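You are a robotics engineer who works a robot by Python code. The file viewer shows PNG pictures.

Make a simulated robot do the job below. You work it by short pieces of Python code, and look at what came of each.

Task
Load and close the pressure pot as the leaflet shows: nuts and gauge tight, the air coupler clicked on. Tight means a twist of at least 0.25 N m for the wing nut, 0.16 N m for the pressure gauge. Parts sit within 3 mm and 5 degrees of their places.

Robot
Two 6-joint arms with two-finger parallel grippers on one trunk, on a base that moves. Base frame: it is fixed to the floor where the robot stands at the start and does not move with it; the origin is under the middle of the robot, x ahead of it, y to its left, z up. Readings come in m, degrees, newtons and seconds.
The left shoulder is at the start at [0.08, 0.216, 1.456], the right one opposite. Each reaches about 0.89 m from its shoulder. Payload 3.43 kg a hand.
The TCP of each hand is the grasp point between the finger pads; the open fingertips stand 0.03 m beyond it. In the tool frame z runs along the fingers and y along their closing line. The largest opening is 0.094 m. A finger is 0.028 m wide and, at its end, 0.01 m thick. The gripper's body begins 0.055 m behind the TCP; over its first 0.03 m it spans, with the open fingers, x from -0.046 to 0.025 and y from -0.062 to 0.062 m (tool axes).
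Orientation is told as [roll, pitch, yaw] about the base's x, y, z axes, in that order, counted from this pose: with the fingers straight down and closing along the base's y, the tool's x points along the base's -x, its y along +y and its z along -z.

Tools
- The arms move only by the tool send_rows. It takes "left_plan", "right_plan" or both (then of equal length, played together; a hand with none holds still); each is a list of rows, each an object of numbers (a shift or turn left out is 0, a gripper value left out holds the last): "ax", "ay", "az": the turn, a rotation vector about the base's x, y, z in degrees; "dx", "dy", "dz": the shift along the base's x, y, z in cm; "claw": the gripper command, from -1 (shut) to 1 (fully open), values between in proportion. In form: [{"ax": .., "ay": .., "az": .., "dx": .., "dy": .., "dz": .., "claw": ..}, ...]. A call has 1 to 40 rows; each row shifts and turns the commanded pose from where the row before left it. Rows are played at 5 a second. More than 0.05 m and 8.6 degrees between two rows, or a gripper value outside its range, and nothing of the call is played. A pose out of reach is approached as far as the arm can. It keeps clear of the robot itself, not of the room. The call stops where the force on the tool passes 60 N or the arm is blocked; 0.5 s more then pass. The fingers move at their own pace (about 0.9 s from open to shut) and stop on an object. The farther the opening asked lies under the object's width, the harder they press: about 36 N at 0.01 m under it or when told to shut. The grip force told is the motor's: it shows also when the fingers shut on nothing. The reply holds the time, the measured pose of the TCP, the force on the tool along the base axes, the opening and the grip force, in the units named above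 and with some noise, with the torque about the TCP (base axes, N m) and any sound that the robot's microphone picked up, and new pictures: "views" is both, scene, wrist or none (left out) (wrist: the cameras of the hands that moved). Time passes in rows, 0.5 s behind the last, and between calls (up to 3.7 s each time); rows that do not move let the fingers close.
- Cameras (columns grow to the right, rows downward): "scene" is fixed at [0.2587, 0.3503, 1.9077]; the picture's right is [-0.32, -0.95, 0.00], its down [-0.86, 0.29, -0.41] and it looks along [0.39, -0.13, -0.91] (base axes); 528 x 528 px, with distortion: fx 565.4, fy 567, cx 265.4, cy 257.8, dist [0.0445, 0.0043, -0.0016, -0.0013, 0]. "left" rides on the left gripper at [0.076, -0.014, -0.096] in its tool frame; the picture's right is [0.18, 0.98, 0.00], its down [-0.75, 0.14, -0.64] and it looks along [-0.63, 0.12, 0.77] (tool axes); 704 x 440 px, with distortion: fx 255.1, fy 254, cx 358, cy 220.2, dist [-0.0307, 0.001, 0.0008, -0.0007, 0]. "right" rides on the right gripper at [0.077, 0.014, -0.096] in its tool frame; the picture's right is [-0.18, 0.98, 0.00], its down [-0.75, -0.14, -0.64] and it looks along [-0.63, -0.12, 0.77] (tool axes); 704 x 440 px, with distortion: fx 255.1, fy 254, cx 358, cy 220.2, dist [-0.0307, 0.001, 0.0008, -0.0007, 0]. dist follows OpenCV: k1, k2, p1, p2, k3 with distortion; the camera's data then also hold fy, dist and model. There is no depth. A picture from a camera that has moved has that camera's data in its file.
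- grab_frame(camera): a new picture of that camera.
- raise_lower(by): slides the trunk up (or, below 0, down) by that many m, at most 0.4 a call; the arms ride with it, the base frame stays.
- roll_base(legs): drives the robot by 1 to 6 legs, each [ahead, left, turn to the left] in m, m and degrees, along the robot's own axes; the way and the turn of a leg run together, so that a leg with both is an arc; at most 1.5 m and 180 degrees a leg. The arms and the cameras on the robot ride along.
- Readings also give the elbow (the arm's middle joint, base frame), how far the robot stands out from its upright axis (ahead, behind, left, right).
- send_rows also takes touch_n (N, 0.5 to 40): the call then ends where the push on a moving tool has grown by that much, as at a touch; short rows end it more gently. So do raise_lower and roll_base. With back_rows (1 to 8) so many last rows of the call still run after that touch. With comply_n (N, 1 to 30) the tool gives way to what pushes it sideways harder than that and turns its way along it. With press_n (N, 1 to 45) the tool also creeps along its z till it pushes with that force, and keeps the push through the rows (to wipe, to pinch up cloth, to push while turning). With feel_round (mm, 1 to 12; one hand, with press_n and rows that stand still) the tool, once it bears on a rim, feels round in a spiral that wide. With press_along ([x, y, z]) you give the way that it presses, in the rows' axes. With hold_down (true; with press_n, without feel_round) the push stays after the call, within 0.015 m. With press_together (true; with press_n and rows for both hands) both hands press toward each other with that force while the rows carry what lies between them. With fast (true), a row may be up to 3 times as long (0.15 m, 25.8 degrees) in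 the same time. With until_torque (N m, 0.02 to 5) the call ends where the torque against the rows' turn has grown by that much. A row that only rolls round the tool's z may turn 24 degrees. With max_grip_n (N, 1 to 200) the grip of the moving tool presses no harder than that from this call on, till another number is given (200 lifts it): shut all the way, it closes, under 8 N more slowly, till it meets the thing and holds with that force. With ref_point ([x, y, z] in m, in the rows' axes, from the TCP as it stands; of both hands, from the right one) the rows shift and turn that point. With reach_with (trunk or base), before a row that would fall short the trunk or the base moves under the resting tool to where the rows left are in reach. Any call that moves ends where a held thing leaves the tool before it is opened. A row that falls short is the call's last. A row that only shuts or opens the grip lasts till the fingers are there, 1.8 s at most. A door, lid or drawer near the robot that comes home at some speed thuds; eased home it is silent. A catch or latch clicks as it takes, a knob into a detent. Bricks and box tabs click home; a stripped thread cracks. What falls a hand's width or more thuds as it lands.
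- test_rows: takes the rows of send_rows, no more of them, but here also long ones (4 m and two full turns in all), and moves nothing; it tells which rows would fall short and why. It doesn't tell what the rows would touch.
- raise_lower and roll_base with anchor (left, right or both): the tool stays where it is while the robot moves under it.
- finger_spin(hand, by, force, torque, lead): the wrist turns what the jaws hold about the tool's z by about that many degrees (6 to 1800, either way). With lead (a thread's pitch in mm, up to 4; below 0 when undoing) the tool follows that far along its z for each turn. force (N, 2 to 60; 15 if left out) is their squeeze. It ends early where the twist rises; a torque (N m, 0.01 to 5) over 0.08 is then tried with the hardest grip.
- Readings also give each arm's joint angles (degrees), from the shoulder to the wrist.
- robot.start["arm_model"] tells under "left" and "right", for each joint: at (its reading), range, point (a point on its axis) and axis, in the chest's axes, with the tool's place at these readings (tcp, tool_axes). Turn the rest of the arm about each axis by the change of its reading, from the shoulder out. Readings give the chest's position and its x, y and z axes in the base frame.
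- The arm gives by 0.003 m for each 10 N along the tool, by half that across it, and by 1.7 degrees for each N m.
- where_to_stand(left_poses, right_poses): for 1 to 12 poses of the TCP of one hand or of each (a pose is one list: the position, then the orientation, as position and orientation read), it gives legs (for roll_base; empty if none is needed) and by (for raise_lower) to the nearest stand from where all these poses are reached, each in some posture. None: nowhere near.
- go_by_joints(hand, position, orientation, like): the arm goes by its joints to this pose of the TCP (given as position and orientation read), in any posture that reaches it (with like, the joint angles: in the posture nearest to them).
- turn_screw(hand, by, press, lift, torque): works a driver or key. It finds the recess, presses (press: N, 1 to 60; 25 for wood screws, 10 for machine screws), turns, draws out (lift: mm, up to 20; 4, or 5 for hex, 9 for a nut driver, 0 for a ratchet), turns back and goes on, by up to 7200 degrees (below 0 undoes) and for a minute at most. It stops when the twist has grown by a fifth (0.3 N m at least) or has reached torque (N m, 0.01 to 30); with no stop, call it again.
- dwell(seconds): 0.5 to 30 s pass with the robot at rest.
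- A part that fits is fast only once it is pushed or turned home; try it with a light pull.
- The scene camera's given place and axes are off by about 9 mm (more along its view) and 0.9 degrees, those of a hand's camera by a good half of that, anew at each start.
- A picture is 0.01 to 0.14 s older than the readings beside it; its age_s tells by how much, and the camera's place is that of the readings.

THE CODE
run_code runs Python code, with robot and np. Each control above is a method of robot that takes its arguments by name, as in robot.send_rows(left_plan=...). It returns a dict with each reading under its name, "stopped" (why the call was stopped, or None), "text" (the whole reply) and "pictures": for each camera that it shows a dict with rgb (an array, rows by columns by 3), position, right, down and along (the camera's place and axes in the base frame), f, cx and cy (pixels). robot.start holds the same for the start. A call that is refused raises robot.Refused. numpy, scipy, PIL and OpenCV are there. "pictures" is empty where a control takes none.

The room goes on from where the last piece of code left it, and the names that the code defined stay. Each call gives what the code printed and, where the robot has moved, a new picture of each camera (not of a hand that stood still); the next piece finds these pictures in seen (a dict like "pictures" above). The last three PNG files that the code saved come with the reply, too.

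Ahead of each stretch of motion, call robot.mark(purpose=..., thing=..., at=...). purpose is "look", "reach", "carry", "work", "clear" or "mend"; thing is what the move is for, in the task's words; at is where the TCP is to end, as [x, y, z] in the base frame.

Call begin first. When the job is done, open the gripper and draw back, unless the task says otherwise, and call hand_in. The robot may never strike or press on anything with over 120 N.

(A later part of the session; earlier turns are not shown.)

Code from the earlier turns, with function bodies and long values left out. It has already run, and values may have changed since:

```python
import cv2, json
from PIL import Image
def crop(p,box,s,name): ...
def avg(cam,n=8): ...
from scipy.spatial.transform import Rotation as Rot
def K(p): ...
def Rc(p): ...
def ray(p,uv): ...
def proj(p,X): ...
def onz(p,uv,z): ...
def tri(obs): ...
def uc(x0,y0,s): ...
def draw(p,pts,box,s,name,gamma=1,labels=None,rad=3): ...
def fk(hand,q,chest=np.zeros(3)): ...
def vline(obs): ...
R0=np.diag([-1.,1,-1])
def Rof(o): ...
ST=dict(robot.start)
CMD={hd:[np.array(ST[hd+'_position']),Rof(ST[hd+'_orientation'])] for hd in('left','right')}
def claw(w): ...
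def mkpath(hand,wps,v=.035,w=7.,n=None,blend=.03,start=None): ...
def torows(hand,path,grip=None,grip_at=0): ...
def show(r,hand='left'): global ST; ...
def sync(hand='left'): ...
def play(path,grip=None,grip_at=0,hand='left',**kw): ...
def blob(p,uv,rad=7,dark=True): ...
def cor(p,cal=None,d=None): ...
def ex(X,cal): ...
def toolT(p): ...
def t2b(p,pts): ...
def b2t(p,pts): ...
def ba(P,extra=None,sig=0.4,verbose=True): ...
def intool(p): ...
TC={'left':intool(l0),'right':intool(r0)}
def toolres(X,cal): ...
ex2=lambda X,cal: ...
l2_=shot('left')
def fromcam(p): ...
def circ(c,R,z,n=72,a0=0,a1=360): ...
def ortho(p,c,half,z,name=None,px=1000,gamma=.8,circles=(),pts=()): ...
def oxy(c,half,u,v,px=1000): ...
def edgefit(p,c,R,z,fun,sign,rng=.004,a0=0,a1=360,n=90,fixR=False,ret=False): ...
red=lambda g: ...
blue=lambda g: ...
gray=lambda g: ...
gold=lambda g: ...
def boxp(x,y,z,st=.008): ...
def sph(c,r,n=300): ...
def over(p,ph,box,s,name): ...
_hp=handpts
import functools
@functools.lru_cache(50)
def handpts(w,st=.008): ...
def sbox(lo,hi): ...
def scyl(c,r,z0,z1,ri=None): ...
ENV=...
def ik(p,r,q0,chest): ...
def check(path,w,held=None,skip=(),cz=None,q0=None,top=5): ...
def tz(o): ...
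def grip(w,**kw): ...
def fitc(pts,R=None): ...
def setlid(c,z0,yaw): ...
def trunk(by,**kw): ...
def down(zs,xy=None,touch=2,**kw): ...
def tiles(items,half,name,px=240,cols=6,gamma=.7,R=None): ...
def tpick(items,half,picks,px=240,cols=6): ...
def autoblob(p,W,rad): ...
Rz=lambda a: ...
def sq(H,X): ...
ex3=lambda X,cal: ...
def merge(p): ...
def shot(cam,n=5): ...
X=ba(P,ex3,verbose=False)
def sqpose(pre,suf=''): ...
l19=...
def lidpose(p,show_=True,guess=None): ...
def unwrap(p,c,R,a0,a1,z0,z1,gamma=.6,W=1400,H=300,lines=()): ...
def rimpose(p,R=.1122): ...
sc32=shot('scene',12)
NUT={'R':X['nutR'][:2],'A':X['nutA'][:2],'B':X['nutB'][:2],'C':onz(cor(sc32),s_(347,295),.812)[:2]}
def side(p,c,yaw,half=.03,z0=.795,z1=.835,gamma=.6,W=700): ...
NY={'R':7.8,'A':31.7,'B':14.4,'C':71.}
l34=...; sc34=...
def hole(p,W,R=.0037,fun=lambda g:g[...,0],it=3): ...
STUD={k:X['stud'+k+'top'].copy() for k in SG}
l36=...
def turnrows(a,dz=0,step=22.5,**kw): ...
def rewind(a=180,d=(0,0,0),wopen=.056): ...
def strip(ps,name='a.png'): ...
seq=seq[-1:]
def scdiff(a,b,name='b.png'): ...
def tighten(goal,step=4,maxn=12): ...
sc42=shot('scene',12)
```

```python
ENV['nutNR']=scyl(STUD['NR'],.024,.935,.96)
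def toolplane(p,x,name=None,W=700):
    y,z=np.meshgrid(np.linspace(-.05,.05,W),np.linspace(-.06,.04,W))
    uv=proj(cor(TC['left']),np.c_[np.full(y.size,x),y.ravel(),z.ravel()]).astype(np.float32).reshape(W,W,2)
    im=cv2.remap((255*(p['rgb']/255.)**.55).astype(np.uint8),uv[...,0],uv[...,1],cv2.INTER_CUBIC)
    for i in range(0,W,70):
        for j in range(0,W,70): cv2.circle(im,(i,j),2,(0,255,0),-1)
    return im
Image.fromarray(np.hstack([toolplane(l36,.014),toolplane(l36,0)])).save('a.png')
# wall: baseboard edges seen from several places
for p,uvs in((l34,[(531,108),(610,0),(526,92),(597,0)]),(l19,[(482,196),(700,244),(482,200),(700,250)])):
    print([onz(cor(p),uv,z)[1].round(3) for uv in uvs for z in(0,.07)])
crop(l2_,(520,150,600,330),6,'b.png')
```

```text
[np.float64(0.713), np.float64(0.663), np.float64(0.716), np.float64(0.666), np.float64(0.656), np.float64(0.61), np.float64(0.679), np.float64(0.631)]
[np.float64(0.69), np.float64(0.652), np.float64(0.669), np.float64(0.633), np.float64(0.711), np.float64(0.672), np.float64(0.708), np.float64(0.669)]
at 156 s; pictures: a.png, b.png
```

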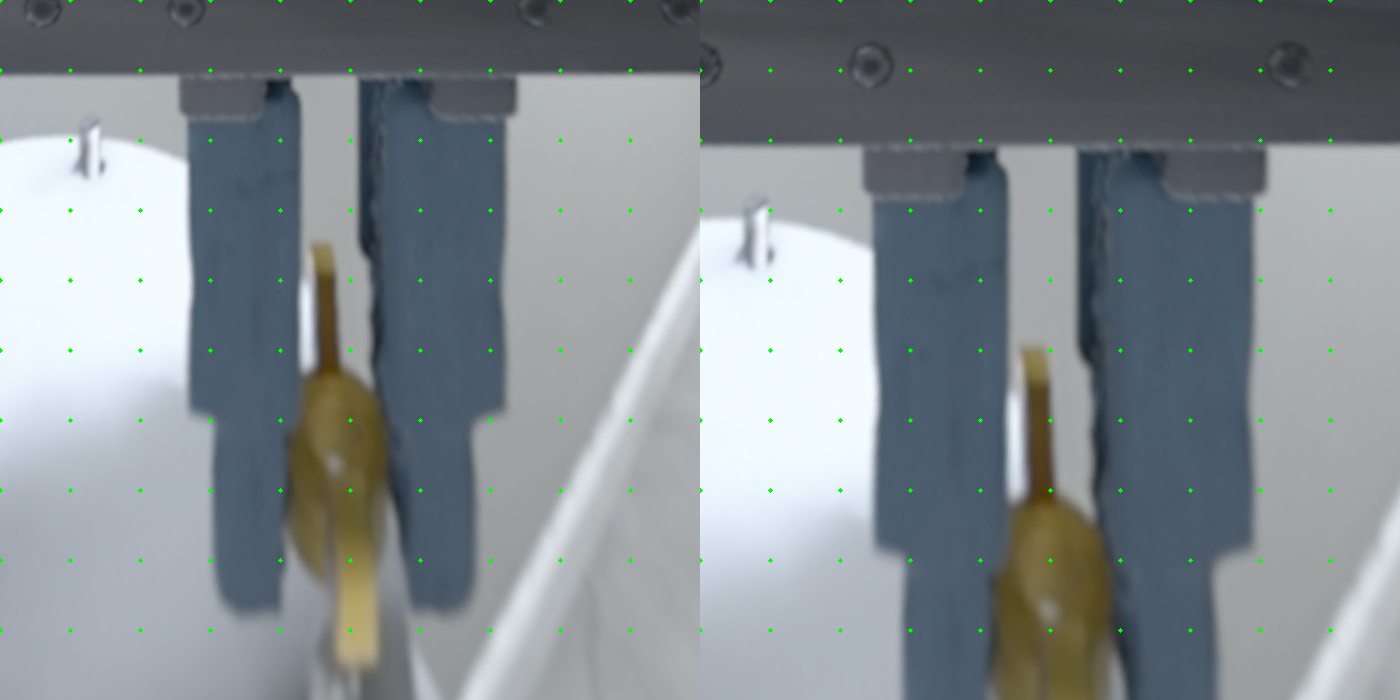

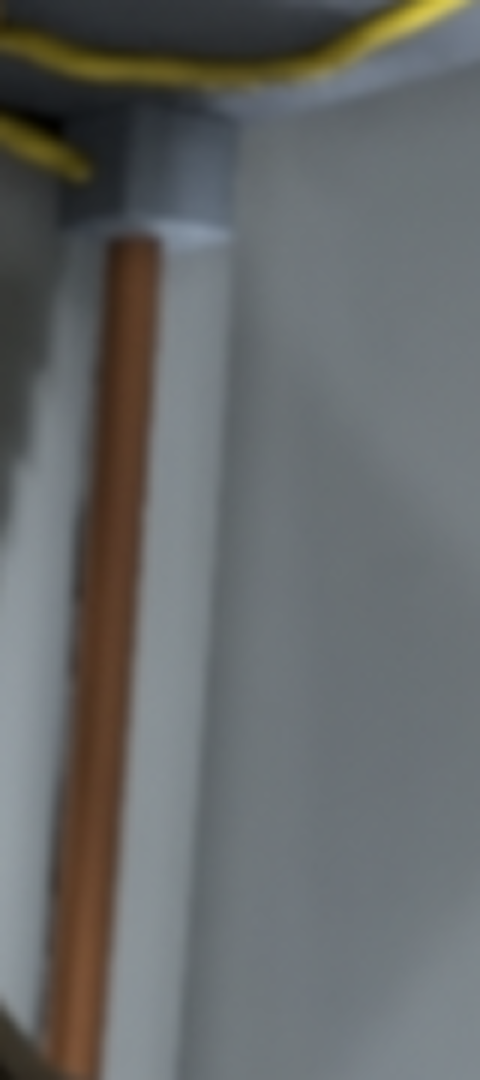

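```python
@functools.lru_cache(50)
def handpts(w,st=.008):
    H=_hp(w,st); h=w/2
    H['body']=np.vstack([boxp((-.03,.03),(-.046,.046),(-.125,-.078),st),boxp((-.048,-.025),(-.02,.02),(-.115,-.056),st)])
    H['finger']=np.vstack([boxp((-.014,.014),(s*h,s*(h+.01)),(.005,.03),.005) for s in(-1,1)]+[boxp((-.017,.017),(s*h,s*(h+.011)),(-.055,.005),st) for s in(-1,1)]+[boxp((-.011,.011),(s*h,s*(h+.017)),(-.055,.008),st) for s in(-1,1)])
    return H
ENV['wall']=sbox([-1,.645,0],[2,1,2]); ZT=.8003; ENV['table']=sbox([.453,.015,.77],[1.06,.622,ZT])
hp=[(630,400,.836),(540,395,.835),(480,415,.822),(430,442,.81)]+[(u,v,.805) for u,v in[(380,458),(320,462),(250,497),(190,510),(140,480),(105,390),(95,325),(150,285),(215,268),(290,288),(400,265),(470,290),(560,322),(660,345),(720,355),(780,310),(805,240)]]
HOSE=np.array([onz(cor(sc32),proj(cor(sc32),np.r_[oxy([.87,.43],.19,u,v,950),.805])[0],z) for u,v,z in hp])
from scipy.spatial import cKDTree
HT=cKDTree(np.vstack([np.linspace(a,b,8) for a,b in zip(HOSE[:-1],HOSE[1:])])); ENV['hose']=lambda p:HT.query(p)[0]-.0045
def nutenv(k):
    a=np.radians(NY[k]); R=np.array([[np.cos(a),np.sin(a),0],[-np.sin(a),np.cos(a),0],[0,0,1]]); b=sbox([-.0235,-.003,0],[.0235,.003,.0245]); cy=scyl(NUT[k],.009,ZT,ZT+.012); c=np.r_[NUT[k],ZT]
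    return lambda p:np.minimum(b((p-c)@R.T),cy(p))
for k in 'ABC': ENV['nut'+k]=nutenv(k)
def nutgrasp(xy,yaw,tilt,z0=ZT):
    th=np.radians(tilt); f=np.array([np.cos(np.radians(yaw)),np.sin(np.radians(yaw)),0]); o=[0,-tilt,yaw]
    T=np.r_[xy,z0+.002+.014*abs(np.sin(th))]+f*.014*np.sin(th); return T-.03*tz(o),o
for k,yaws,tilts,czs,skip in[('B',[14.4],[20,28],[1.504,1.47],[]),('A',[31.7,45,52],[8,14,20],[1.47],['nutB']),('C',[35,50,65],[22,28,34],[1.32],['nutA','nutB'])]:
    for yaw in yaws:
        for tilt in tilts:
            for cz in czs:
                g,o=nutgrasp(NUT[k],yaw,tilt); print(k,yaw,tilt,cz,end=' '); check([(g,Rof(o))],.032,skip=['table','nut'+k]+skip,cz=cz,top=4,q0=[5,30,0,45,0,-55,20])
```

```text
B 14.4 20 1.504 1 rows; ik err 0.0; q min [  6.  30.   0.  33.  -4. -43.  11.] max [  6.  30.   0.  33.  -4. -43.  11.]
    finger-gauge 1@0, finger-nutA 11@0, body-lid 24@0, rail-gauge 25@0
B 14.4 20 1.47 1 rows; ik err 0.0; q min [  6.  24.   0.  49.  -3. -53.  10.] max [  6.  24.   0.  49.  -3. -53.  10.]
    finger-gauge 1@0, finger-nutA 11@0, body-lid 24@0, rail-gauge 25@0
B 14.4 28 1.504 1 rows; ik err 0.0; q min [  6.  23.   0.  41.  -7. -37.  13.] max [  6.  23.   0.  41.  -7. -37.  13.]
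    finger-gauge 1@0, finger-nutA 11@0, body-lid 13@0, body-flange 17@0
B 14.4 28 1.47 1 rows; ik err 0.0; q min [  6.  19.   0.  55.  -6. -46.  12.] max [  6.  19.   0.  55.  -6. -46.  12.]
    finger-gauge 1@0, finger-nutA 11@0, body-lid 13@0, body-flange 17@0
A 31.7 8 1.47 1 rows; ik err 0.0; q min [ 12.  37.   0.  27.  -3. -57.  21.] max [ 12.  37.   0.  27.  -3. -57.  21.]
    body-lid 13@0, body-flange 14@0, ball-shelf 15@0, forearm-shelf 16@0
A 31.7 14 1.47 1 rows; ik err 0.0; q min [ 11.  30.   0.  40.  -6. -57.  23.] max [ 11.  30.   0.  40.  -6. -57.  23.]
    body-lid 5@0, body-flange 7@0, rail-flange 11@0, rail-lid 24@0
A 31.7 20 1.47 1 rows; ik err 0.0; q min [ 10.  25.   0.  47.  -9. -54.  26.] max [ 10.  25.   0.  47.  -9. -54.  26.]
    body-lid -1@0, body-flange 1@0, rail-flange 10@0, flange-lid 18@0
A 45 8 1.47 1 rows; ik err 0.0; q min [ 11.  39.   0.  24.  -5. -57.  37.] max [ 11.  39.   0.  24.  -5. -57.  37.]
    ball-shelf 13@0, forearm-shelf 14@0, body-lid 17@0, body-flange 18@0
A 45 14 1.47 1 rows; ik err 0.0; q min [ 10.  32.   0.  37. -10. -58.  40.] max [ 10.  32.   0.  37. -10. -58.  40.]
    body-lid 13@0, body-flange 14@0, rail-flange 15@0, ball-shelf 24@0
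A 45 20 1.47 1 rows; ik err 0.0; q min [  8.  27.   0.  44. -14. -56.  43.] max [  8.  27.   0.  44. -14. -56.  43.]
    body-lid 11@0, body-flange 12@0, rail-flange 15@0, body-studFR 23@0
A 52 8 1.47 1 rows; ik err 0.0; q min [ 11.  41.   0.  20.  -6. -56.  45.] max [ 11.  41.   0.  20.  -6. -56.  45.]
    ball-shelf 12@0, forearm-shelf 12@0, rail-flange 21@0, body-lid 21@0
A 52 14 1.47 1 rows; ik err 0.0; q min [  9.  33.   0.  34. -11. -58.  48.] max [  9.  33.   0.  34. -11. -58.  48.]
    rail-flange 20@0, body-lid 20@0, body-flange 20@0, ball-shelf 21@0
A 52 20 1.47 1 rows; ik err 0.0; q min [  7.  29.   0.  41. -17. -57.  52.] max [  7.  29.   0.  41. -17. -57.  52.]
    body-lid 20@0, rail-flange 20@0, body-flange 20@0, rail-lid 28@0
C 35 22 1.32 1 rows; ik err 0.0; q min [ 11.  48.   0.  35. -10. -63.  27.] max [ 11.  48.   0.  35. -10. -63.  27.]
    finger-hose 6@0, forearm-shelf 10@0, ball-shelf 19@0, forearm-leaflet 29@0
C 35 28 1.32 1 rows; ik err 0.0; q min [ 10.  42.   0.  44. -13. -61.  29.] max [ 10.  42.   0.  44. -13. -61.  29.]
    finger-hose 6@0, forearm-shelf 25@0, ball-shelf 28@0, rail-hose 32@0
C 35 34 1.32 1 rows; ik err 0.0; q min [  9.  38.   0.  50. -17. -58.  31.] max [  9.  38.   0.  50. -17. -58.  31.]
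    finger-hose 7@0, cam-gauge 17@0, forearm-nutNR 22@0, rail-coupler 26@0
C 50 22 1.32 1 rows; ik err 0.0; q min [  9.  54.   0.  22. -16. -60.  47.] max [  9.  54.   0.  22. -16. -60.  47.]
    forearm-shelf -1@0, finger-hose 1@0, ball-shelf 19@0, forearm-leaflet 20@0
C 50 28 1.32 1 rows; ik err 0.0; q min [  8.  47.   0.  34. -21. -62.  49.] max [  8.  47.   0.  34. -21. -62.  49.]
    finger-hose 2@0, forearm-shelf 18@0, ball-shelf 28@0, cam-gauge 29@0
C 50 34 1.32 1 rows; ik err 0.0; q min [  6.  43.   0.  40. -26. -60.  52.] max [  6.  43.   0.  40. -26. -60.  52.]
    finger-hose 2@0, cam-gauge 13@0, rail-hose 27@0, cam-coupler 28@0
C 65 22 1.32 1 rows; ik err 9.5; q min [  8.  59.   0.  12. -21. -59.  66.] max [  8.  59.   0.  12. -21. -59.  66.]
    forearm-shelf -11@0, finger-hose -1@0, forearm-leaflet 10@0, ball-shelf 19@0
C 65 28 1.32 1 rows; ik err 4.9; q min [  6.  58.   0.  12. -28. -57.  71.] max [  6.  58.   0.  12. -28. -57.  71.]
    forearm-shelf -3@0, finger-hose -1@0, forearm-leaflet 19@0, ball-shelf 28@0
C 65 34 1.32 1 rows; ik err 2.0; q min [  4.  57.   0.  12. -36. -56.  77.] max [  4.  57.   0.  12. -36. -56.  77.]
    finger-hose -1@0, forearm-shelf 8@0, cam-coupler 24@0, rail-hose 27@0
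at 156 s; pictures: none, as the robot has not moved
```

```python
def resync(p):
    CMD['left']=[p['tcp'].copy(),Rot.concatenate([Rof(p['ori']),Rof(ST['left_orientation'])]).mean()]
resync(seq[-1]); c=CMD['left'][0].copy(); rr=CMD['left'][1]
print('gauge R',edgefit(sc34,X['gauge'],.021,.853,gray,1,a0=-90,a1=90,rng=.003),X['gauge'])
gB,oB=nutgrasp(NUT['B'],14.4,24); hB=gB+[-.004,.001,.05]
p1=[(c,rr),(c+[0,0,.001],rr),(c+[0,0,.004],rr),(c+[0,0,.016],rr),(c+[0,0,.030],rr),(c+[0,-.003,.037],rr)]
p2=mkpath('left',[([.62,.365,1.012],[0,-10,-10]),([.745,.345,.985],[0,-22,12]),(hB,oB)],start=p1[-1],blend=.03,v=.03); check(p2,.03,top=6); check(mkpath('left',[(gB,oB)],start=p2[-1],v=.01),.026,top=6)
t=robot.test_rows(left_plan=torows('left',p1+p2+mkpath('left',[(gB,oB)],start=p2[-1])))['text']; print(t)
```

```text
gauge R (array([0.7904, 0.3031, 0.0213]), 88, 0.3) [0.789  0.3036 0.8543]
14 rows; ik err 0.0; q min [   5.   -6.    0.   59.   -4. -109.  -55.] max [ 20.  19.   0. 116.   4. -54.  10.]
    finger-gauge 13@13, finger-nutNR 17@0, finger-studFR 24@6, finger-studNR 26@0, body-lid 27@13, body-shelf 27@9
7 rows; ik err 0.0; q min [  6.  20.   0.  38.  -5. -54.  10.] max [  6.  26.   0.  58.  -4. -41.  12.]
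    finger-table 2@6, finger-nutB 4@5, finger-gauge 4@6, finger-nutA 14@6, body-lid 18@6, body-flange 22@6
every row is in reach
at 156 s; pictures: scene
```

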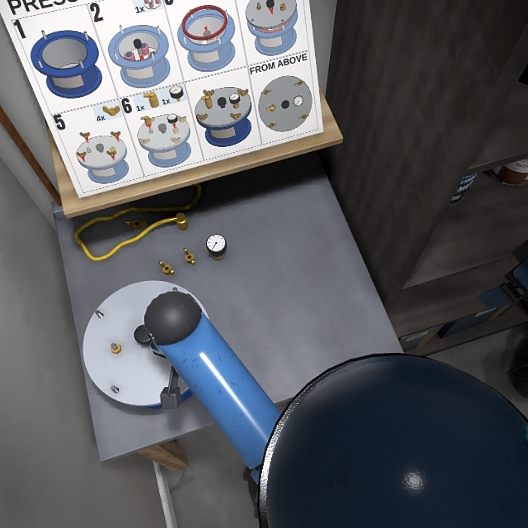

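```python
robot.mark(purpose='clear',thing='wing nut',at=p1[-1][0].tolist())
play([p1[0]]+p1[2:],grip=.034); l43=shot('left')
robot.mark(purpose='reach',thing='wing nut',at=gB.tolist())
play(p2,grip=.026,grip_at=3); l44=shot('left'); sc44=shot('scene',10)
tiles([('B',l44,np.r_[NUT['B'],.8123]),('A',l44,np.r_[NUT['A'],.8123]),('gauge',l44,X['gauge']),('C',l44,np.r_[NUT['C'],.8123])],.03,'a.png',px=600,cols=2,R=.009,gamma=.6)
print(hole(l44,np.r_[NUT['B'],.8123]),hole(l44,np.r_[NUT['A'],.8123]))
```

```text
t: 157.5 | left_position: [0.5344, 0.4032, 1.0082] | left_orientation: [0.0, -0.2, -37.7] | left_ft_force: [-0.1, 0.2, -0.5] | left_wrist_torque: [-0.01, -0.02, 0.01] | left_grip_width: 0.0339 | left_finger_force: 0.1 | left_joint angles: [21.0, -6.9, 0.0, 116.8, 0.2, -109.8, -58.6] | left joints allow a turn about the tool's z of: [110.0, -230.0] | chest position: [0.1694, 0.0774, 1.5035]  
   off cmd mm [-0.2703  0.9492  1.4063] deg [ 0.    0.02 -0.58]
   pose by picture [0.5349 0.4024 1.0083] [  0.11  -0.2  -37.65]
t: 160.8 | left_position: [0.786, 0.3628, 0.8852] | left_orientation: [0.4, -24.1, 13.7] | left_ft_force: [-0.5, -0.6, 0.3] | left_wrist_torque: [0.02, -0.01, -0.03] | left_grip_width: 0.0256 | left_finger_force: 0.1 | left_joint angles: [6.1, 19.1, 0.0, 59.2, -4.3, -54.4, 9.4] | left joints allow a turn about the tool's z of: [180.0, -160.0] | chest position: [0.1696, 0.0776, 1.5035]  
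   off cmd mm [ 0.5631 -0.3362 -0.2007] deg [ 0.38 -0.01 -0.54]
   pose by picture [0.7857 0.363  0.8856] [  0.37 -24.2   13.74]
(array([0.7971, 0.3637, 0.8123]), np.float64(0.0037398408124941994), 0.26) (array([0.7857, 0.4153, 0.8123]), np.float64(0.004272202272168871), 0.12)
at 161 s; pictures: scene, left, a.png
```

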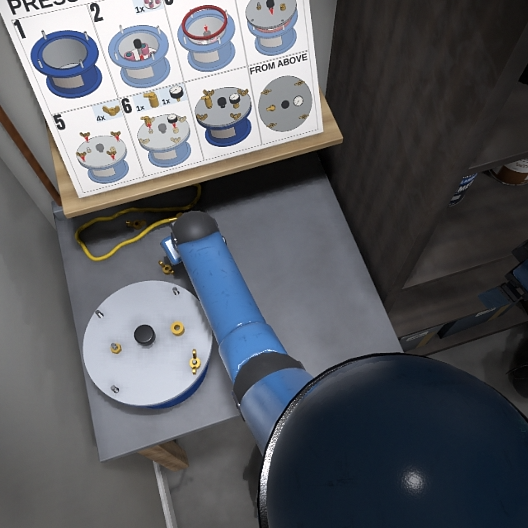

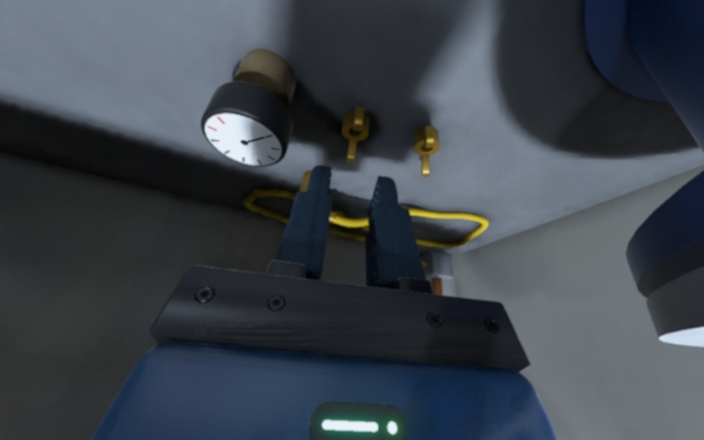

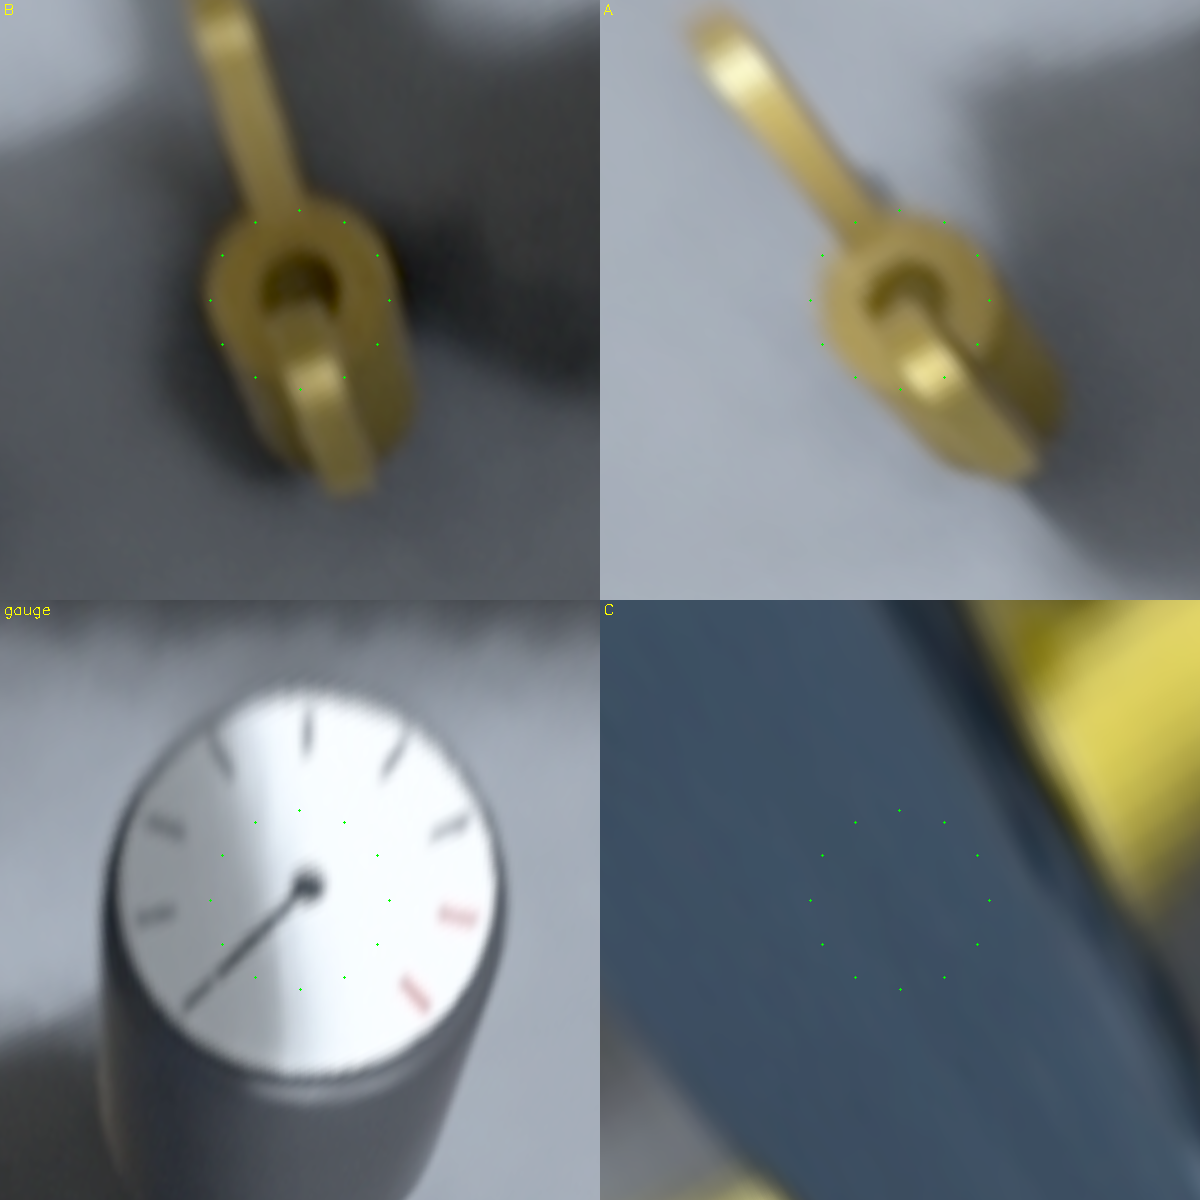

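```python
def blendsync(p,g=.6):
    c,rr=CMD['left']; m=Rot.concatenate([Rof(p['ori']),Rof(ST['left_orientation'])]).mean()
    CMD['left']=[c+g*(p['tcp']-c),Rot.from_rotvec(g*(m*rr.inv()).as_rotvec())*rr]
blendsync(l44,.9); NUT['B']=np.array([.7962,.3637]); gB,oB=nutgrasp(NUT['B'],14.4,24)
play(mkpath('left',[(gB+[0,.0003,.02],oB),(gB,oB)],v=.015,blend=.005)); grip(0); l45=shot('left')
tiles([('B',l45,np.r_[NUT['B'],z]) for z in(.8123,.8003)],.03,'a.png',px=600,cols=2,R=.009,gamma=.6)
```

```text
t: 162.2 | left_position: [0.7886, 0.3645, 0.8363] | left_orientation: [0.1, -23.9, 14.3] | left_ft_force: [1.1, 0.8, -0.3] | left_wrist_torque: [0.0, -0.02, 0.02] | left_grip_width: 0.0256 | left_finger_force: 0.0 | left_joint angles: [6.1, 25.5, 0.0, 39.1, -5.0, -41.0, 11.3] | left joints allow a turn about the tool's z of: [180.0, -160.0] | chest position: [0.1696, 0.0775, 1.5035]  
   off cmd mm [-1.2967  2.4184  0.8993] deg [ 0.06  0.12 -0.06]
t: 162.9 | left_position: [0.7874, 0.3621, 0.8362] | left_orientation: [0.1, -23.9, 14.3] | left_ft_force: [0.2, -0.8, -0.5] | left_mean force: [0.15, -0.01, 0.14] | left_wrist_torque: [-0.03, -0.01, -0.02] | left_grip_width: 0.0166 | left_finger_force: 35.4 | left_joint angles: [6.0, 25.5, 0.0, 39.1, -5.1, -41.0, 11.5] | left joints allow a turn about the tool's z of: [180.0, -160.0] | chest position: [0.1696, 0.0776, 1.5035]  
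   pose by picture [0.7878 0.3613 0.8358] [ -0.08 -23.85  14.37]
at 163 s; pictures: scene, left, a.png
```

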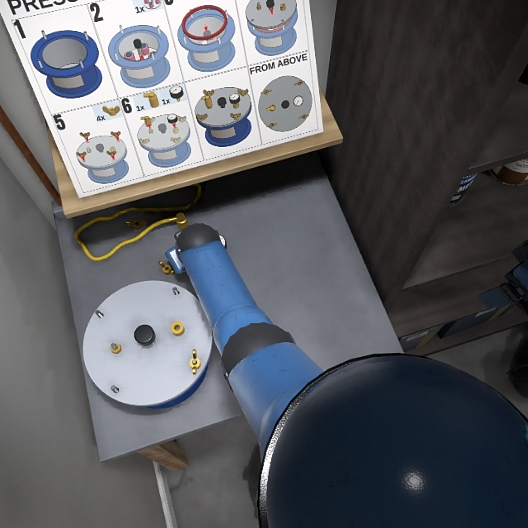

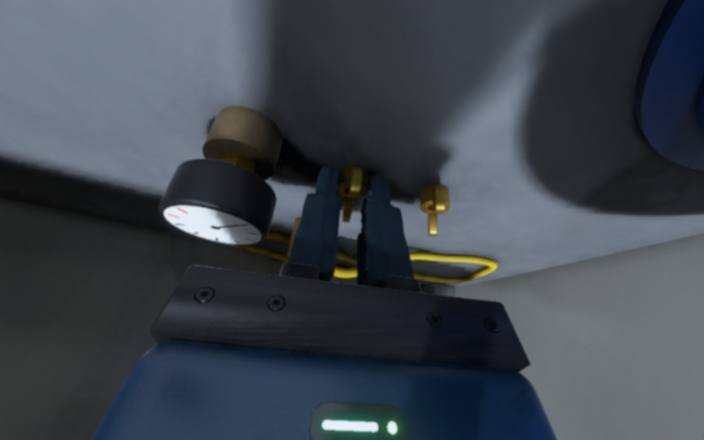

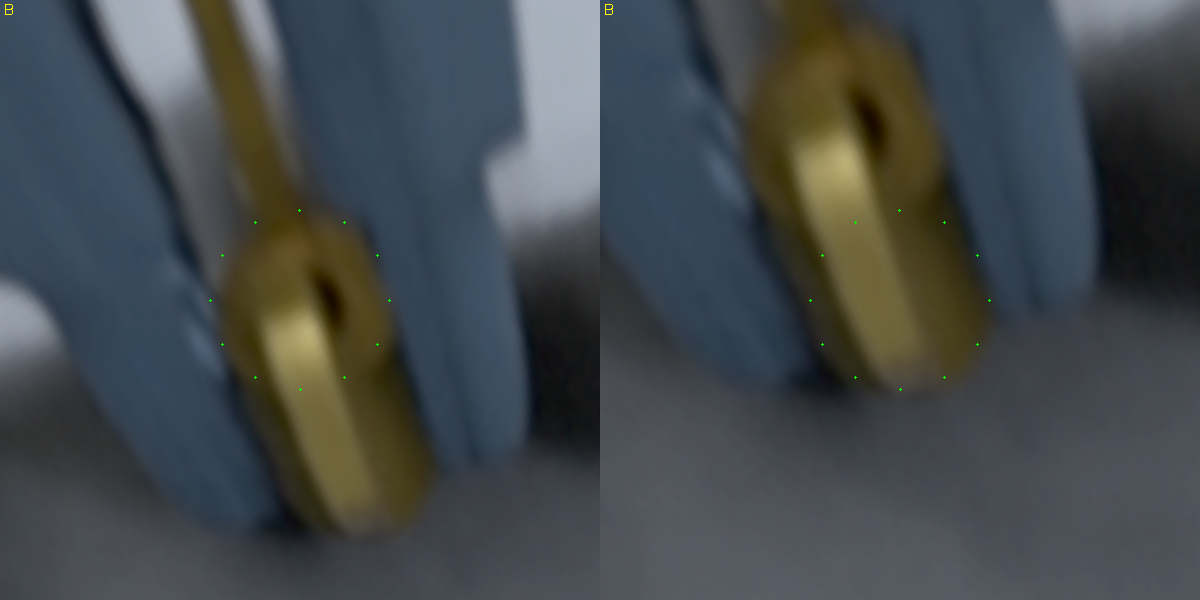

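```python
def heldnut(p,W,head):
    pts=np.vstack([circ(W,.009,W[2]+z,12) for z in(0,.012)]+[Rz(head).apply(boxp((-.0235,.0235),(-.003,.003),(.01,.0245)))+W]); return b2t(p,pts)
Wn=np.array([.7958,.3631,ZT]); NB=b2t(l45,Wn); print(NB*1000); hn=heldnut(l45,Wn,14.4); ENV.pop('nutB')
def at(W,o,tp): return np.array(W)-(Rof(o).as_matrix()@R0)@tp
S=STUD['FL']; o6=[0,-24,65]; c=CMD['left'][0].copy(); hv=at(S+[0,0,.02],o6,NB)
p1=mkpath('left',[(c+[-.002,.001,.055],oB),([.755,.385,1.02],[0,-24,25]),(hv+[0,0,.008],o6),(hv,o6)],blend=.025,v=.03); q=check(p1,.018,hn,top=7,skip=['table'])
q=check([(at([S[0],S[1],.939],o6,NB),Rof(o6))],.034,q0=q,skip=['studFL'])
check([(np.r_[S[:2],.970],Rof([0,0,y])) for y in range(125,-56,-10)],.056,q0=q,skip=['studFL'])
t=robot.test_rows(left_plan=torows('left',p1))['text']; print(t)
```

```text
[ 6.8458 -0.6068 36.0004]
15 rows; ik err 0.0; q min [  6.  10.   0.  44. -16. -87.  10.] max [ 23.  24.   0.  96.  -4. -44.  40.]
    body-shelf 7@6, finger-gauge 9@0, rail-shelf 17@6, finger-nutA 20@0, body-lid 21@0, held-studFL 22@14, body-flange 25@0
1 rows; ik err 0.0; q min [ 23.  10.   0.  88. -16. -80.  42.] max [ 23.  10.   0.  88. -16. -80.  42.]
    finger-lid 7@0, finger-flange 23@0, finger-nip 25@0, finger-potbody 32@0, finger-lidknob 45@0
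19 rows; ik err 0.0; q min [ 30.  23.   0.  72.   0. -95. -85.] max [ 30.  23.   0.  72.   0. -95.  95.]
    finger-lid 6@0, cam-wall 14@18, finger-nip 16@1, finger-flange 21@0, cam-shelf 25@0
every row is in reach
at 163 s; pictures: scene
```

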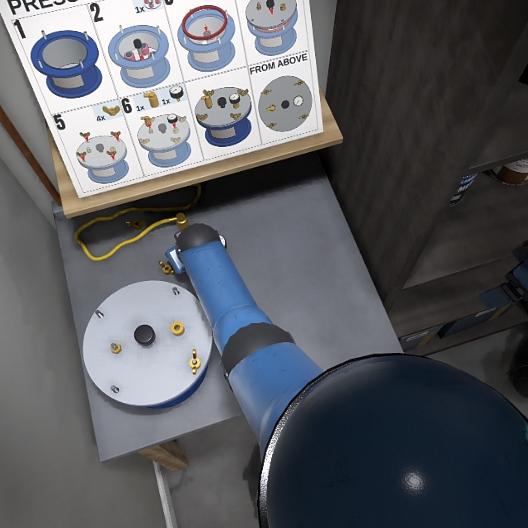

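```python
_check=check
import io,contextlib,re
def safe(path,w,held=None,lim=12,ok=(),**kw):
    b=io.StringIO()
    with contextlib.redirect_stdout(b): q=_check(path,w,held,top=8,**kw)
    s=b.getvalue(); print(s,end='')
    bad=[m for m in re.findall(r'(\w+-\w+) (-?\d+)@',s) if int(m[1])<lim and m[0] not in ok]
    t=robot.test_rows(left_plan=torows('left',path))['text']
    if bad or 'short' in t: print('NOT PLAYED',bad,t)
    return not bad and 'short' not in t
p1=mkpath('left',[(c+[-.002,.001,.055],oB),([.765,.365,.97],[0,-24,18]),([.70,.42,1.025],[0,-24,35]),(hv+[0,0,.008],o6),(hv,o6)],blend=.025,v=.03)
if safe(p1,.018,hn,lim=15,ok=['finger-gauge'],skip=['table']):
    robot.mark(purpose='carry',thing='wing nut',at=at([S[0],S[1],.94],o6,NB).tolist())
    play(p1); l46=shot('left'); sc46=shot('scene'); W=t2b(l46,NB)[0]; print(W,(W-S)*1000)
    tiles([('nut',l46,W),('stud',l46,S)],.02,'a.png',px=600,cols=2,R=.004,gamma=.6); strip([l45,l46],'b.png')
```

```text
15 rows; ik err 0.0; q min [  6.   7.   0.  44. -16. -87.  10.] max [ 23.  24.   0. 101.  -4. -44.  40.]
    finger-gauge 9@0, body-shelf 17@4, finger-nutA 20@0, body-lid 21@0, held-studFL 22@14, body-flange 25@0, finger-studFL 25@14, body-studFR 29@0
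t: 166.5 | left_position: [0.671, 0.5367, 1.0104] | left_orientation: [0.2, -24.2, 64.8] | left_ft_force: [0.3, -0.1, -0.4] | left_wrist_torque: [0.0, 0.01, -0.02] | left_grip_width: 0.0166 | left_finger_force: 35.9 | left_joint angles: [23.4, 10.6, 0.0, 93.8, -15.8, -86.1, 40.0] | left joints allow a turn about the tool's z of: [210.0, -130.0] | chest position: [0.1695, 0.0773, 1.5035]  
   off cmd mm [0.6554 0.6977 0.535 ] deg [ 0.26  0.08 -0.12]
   pose by picture [0.6696 0.5356 1.01  ] [  0.23 -24.13  64.83]
[0.6743 0.5436 0.9745] [-0.1342  0.2647 20.3514]
at 167 s; pictures: scene, left, a.png, b.png
```

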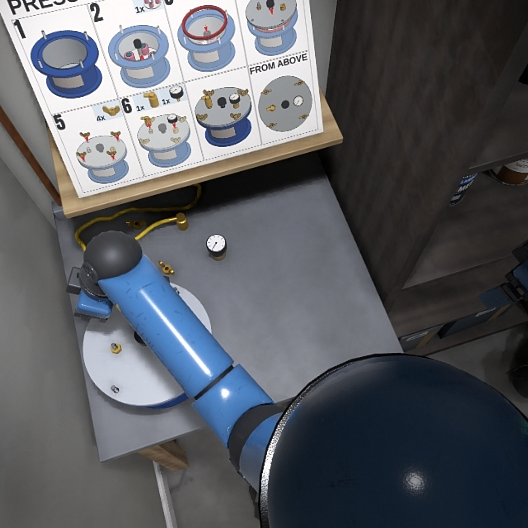

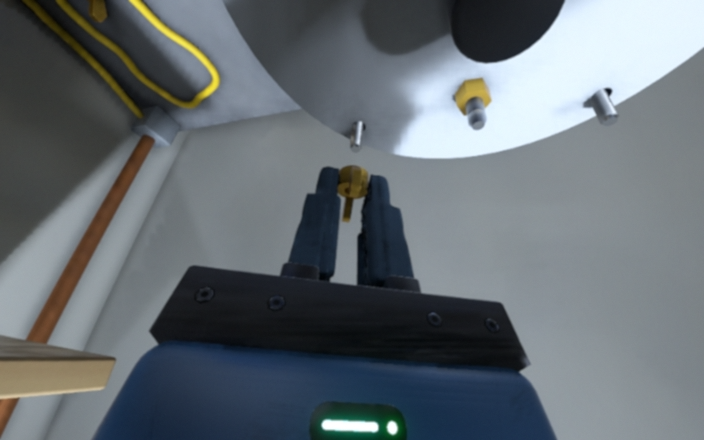

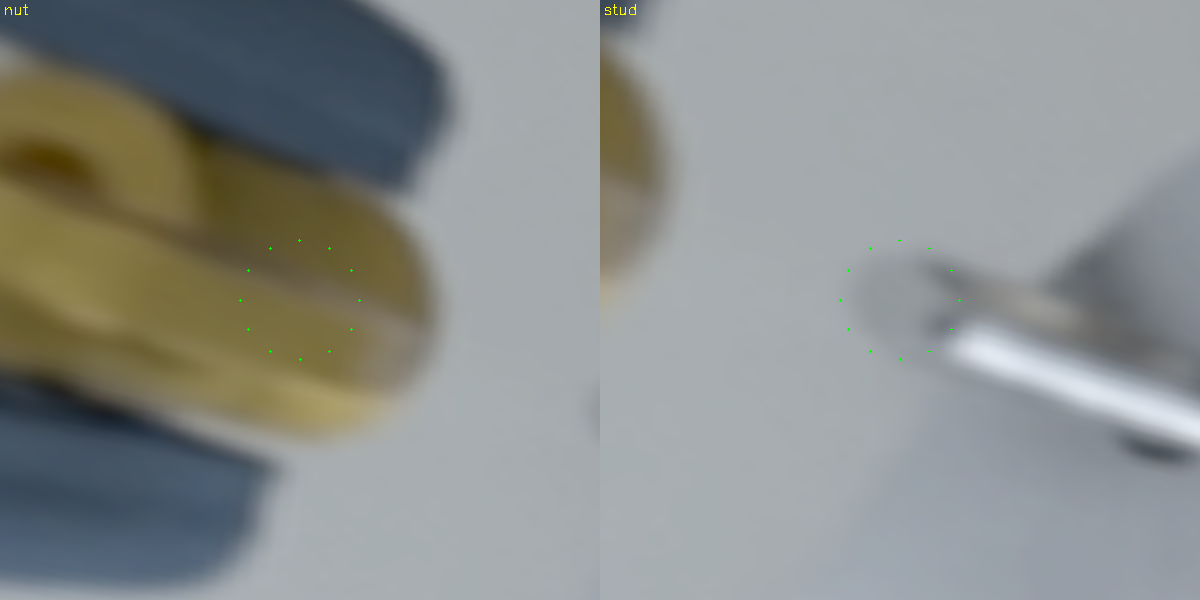

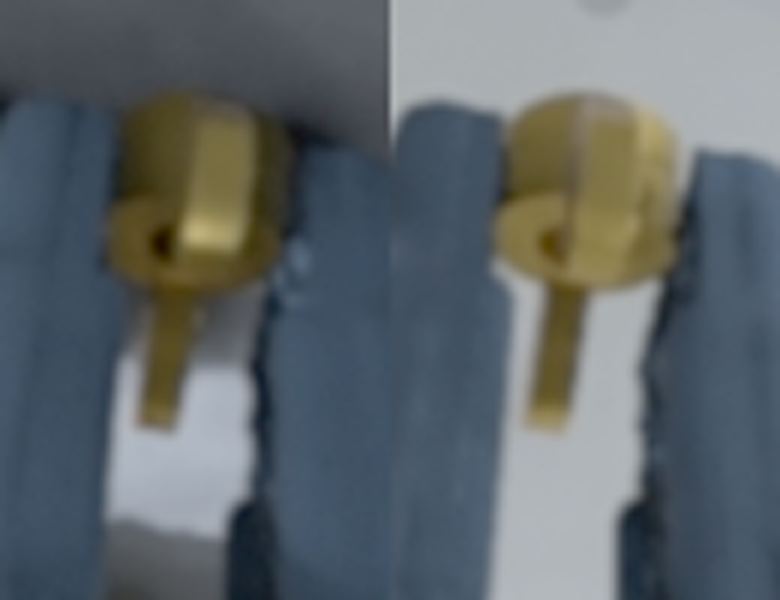

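```python
def slide(dxy,p,NB,touch=5):
    c=CMD['left'][0].copy(); zb=t2b(p,NB)[0][2]
    zs=[z for z in[.972,.967,.962,.958,.956,.9545,.953,.9515,.950,.948,.946,.944,.9425,.941,.9395,.938,.9365] if z<zb-.002]
    r,q=down([c[2]+z-zb for z in zs],c[:2]+np.array(dxy),touch=touch); print('nut bottom',t2b(q,NB)[0]); return q
l47=slide([.0002,-.00045],l46,NB); strip([l46,l47])
```

```text
t: 169.1 | left_position: [0.6694, 0.5362, 0.9881] | left_orientation: [-0.1, -24.4, 64.9] | left_ft_force: [0.5, 1.8, -1.0] | left_wrist_torque: [0.05, -0.03, -0.03] | left_grip_width: 0.0166 | left_finger_force: 36.2 | left_joint angles: [23.3, 10.0, 0.0, 90.5, -16.1, -82.0, 41.2] | left joints allow a turn about the tool's z of: [210.0, -130.0] | chest position: [0.171, 0.0795, 1.5035] | stopped in row 11 (left hand): the force on the tool changed by as much as was asked; the commanded pose now lies on the row's line, as far along as the tool got | STOPPED stopped in row 11 (left hand): the force on the tool changed by as much as was asked; the commanded pose now lies on the row's line, as far along as the tool got
   pose by picture [0.6707 0.5352 0.9885] [ -0.13 -24.47  64.91]
nut bottom [0.6744 0.5433 0.9527]
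at 169 s; pictures: scene, left, a.png
```

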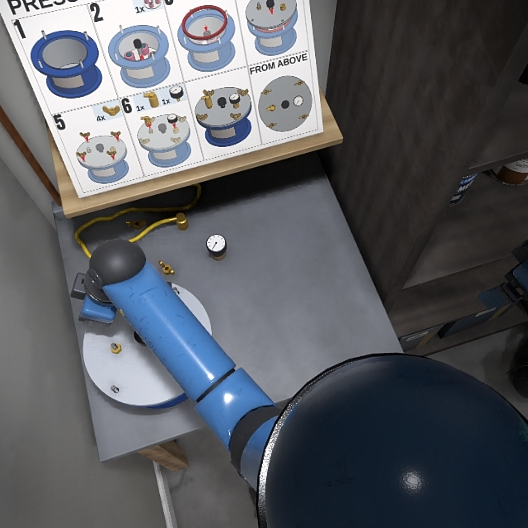

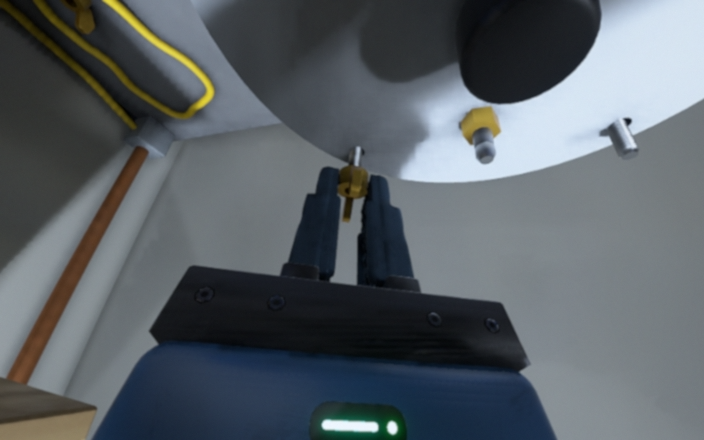

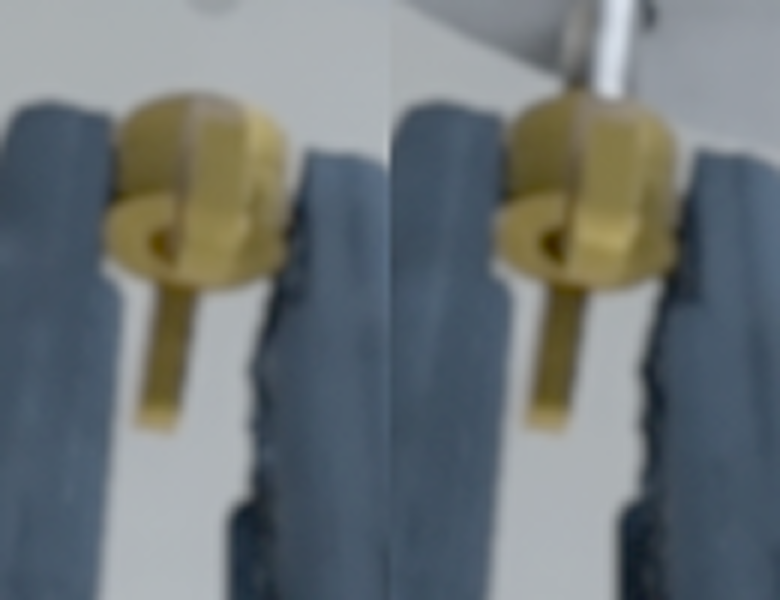

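```python
r=show(robot.send_rows(left_plan=[{'dz':0}]*4,press_n=5,press_along=[0,0,-1],feel_round=2)); l48=shot('left'); print('nut bottom',t2b(l48,NB)[0]); strip([l46,l47,l48])
```

```text
t: 177.7 | left_position: [0.6711, 0.5383, 0.9753] | left_orientation: [-0.2, -23.3, 65.4] | left_ft_force: [-1.0, -2.6, 3.7] | left_mean force: [0.51, 2.16, 3.36] | left_wrist_torque: [-0.03, 0.08, -0.05] | left_grip_width: 0.0166 | left_finger_force: 35.7 | left_joint angles: [23.7, 10.5, 0.0, 87.8, -15.3, -80.7, 41.8] | left joints allow a turn about the tool's z of: [210.0, -130.0] | the left tool went since the first touch: [0.0002, 0.0004, 0.0001] | chest position: [0.1708, 0.0791, 1.5036] | stopped in row 4 (left hand): it sank and bears again, or is held from two sides; the commanded pose is now the measured one | STOPPED stopped in row 4 (left hand): it sank and bears again, or is held from two sides; the commanded pose is now the measured one
   pose by picture [0.6709 0.5355 0.9757] [ -0.26 -23.31  65.52]
nut bottom [0.675  0.5438 0.9398]
at 178 s; pictures: scene, left, a.png
```

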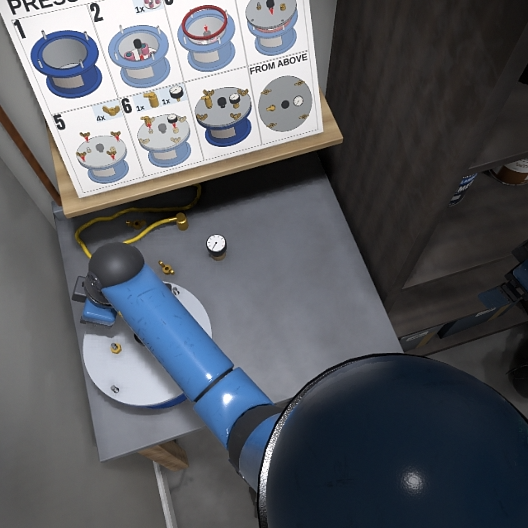

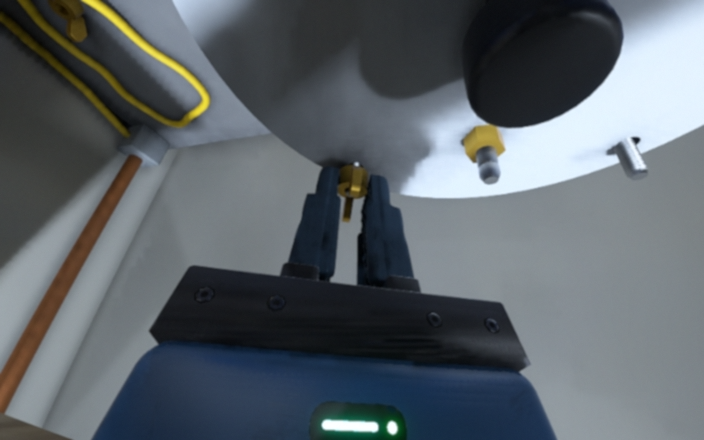

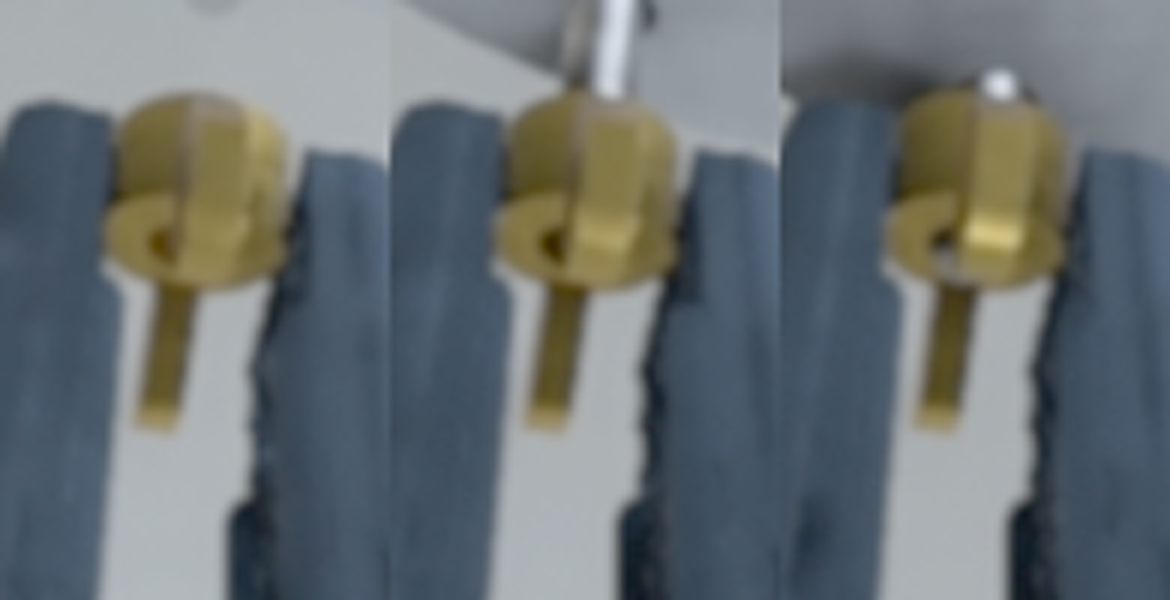

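```python
resync(l48); c=CMD['left'][0].copy(); rr=CMD['left'][1]
up=np.r_[S[:2]+[.0003,.0003],.972]
p1=[(c,rr)]+mkpath('left',[(up,[0,0,65.4])],w=6)
robot.mark(purpose='work',thing='wing nut',at=[S[0],S[1],.969])
if safe(p1,.032,lim=5,skip=['studFL']):
    play(p1,grip=.032); l49=shot('left')
    tiles([('stud',l49,S)],.02,'a.png',px=600,cols=1,R=.003,gamma=.6); print('stud in tool',b2t(l49,S)*1000)
```

```text
7 rows; ik err 0.0; q min [ 24.  10.   0.  73. -15. -96.  35.] max [ 30.  22.   0.  88.   0. -81.  42.]
    finger-lid 7@3, finger-flange 23@3, finger-nip 27@0, finger-potbody 32@3, finger-lidknob 46@0, body-wall 49@6, rail-lidknob 50@0, rail-nip 55@0
t: 181.3 | left_position: [0.6756, 0.5462, 0.97] | left_orientation: [0.1, -0.4, 65.3] | left_ft_force: [1.2, 0.2, -0.3] | left_wrist_torque: [-0.01, 0.0, 0.0] | left_grip_width: 0.0316 | left_finger_force: 0.0 | left_joint angles: [30.5, 22.7, 0.0, 72.5, -0.3, -94.9, 34.8] | left joints allow a turn about the tool's z of: [200.0, -130.0] | chest position: [0.1709, 0.079, 1.5036]  
   off cmd mm [ 0.8603  2.5515 -2.    ] deg [ 0.41 -0.08 -0.1 ]
   pose by picture [0.6742 0.5445 0.9705] [ 0.14 -0.31 65.24]
stud in tool [ 2.0877 -0.4384 16.0232]
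at 181 s; pictures: scene, left, a.png
```

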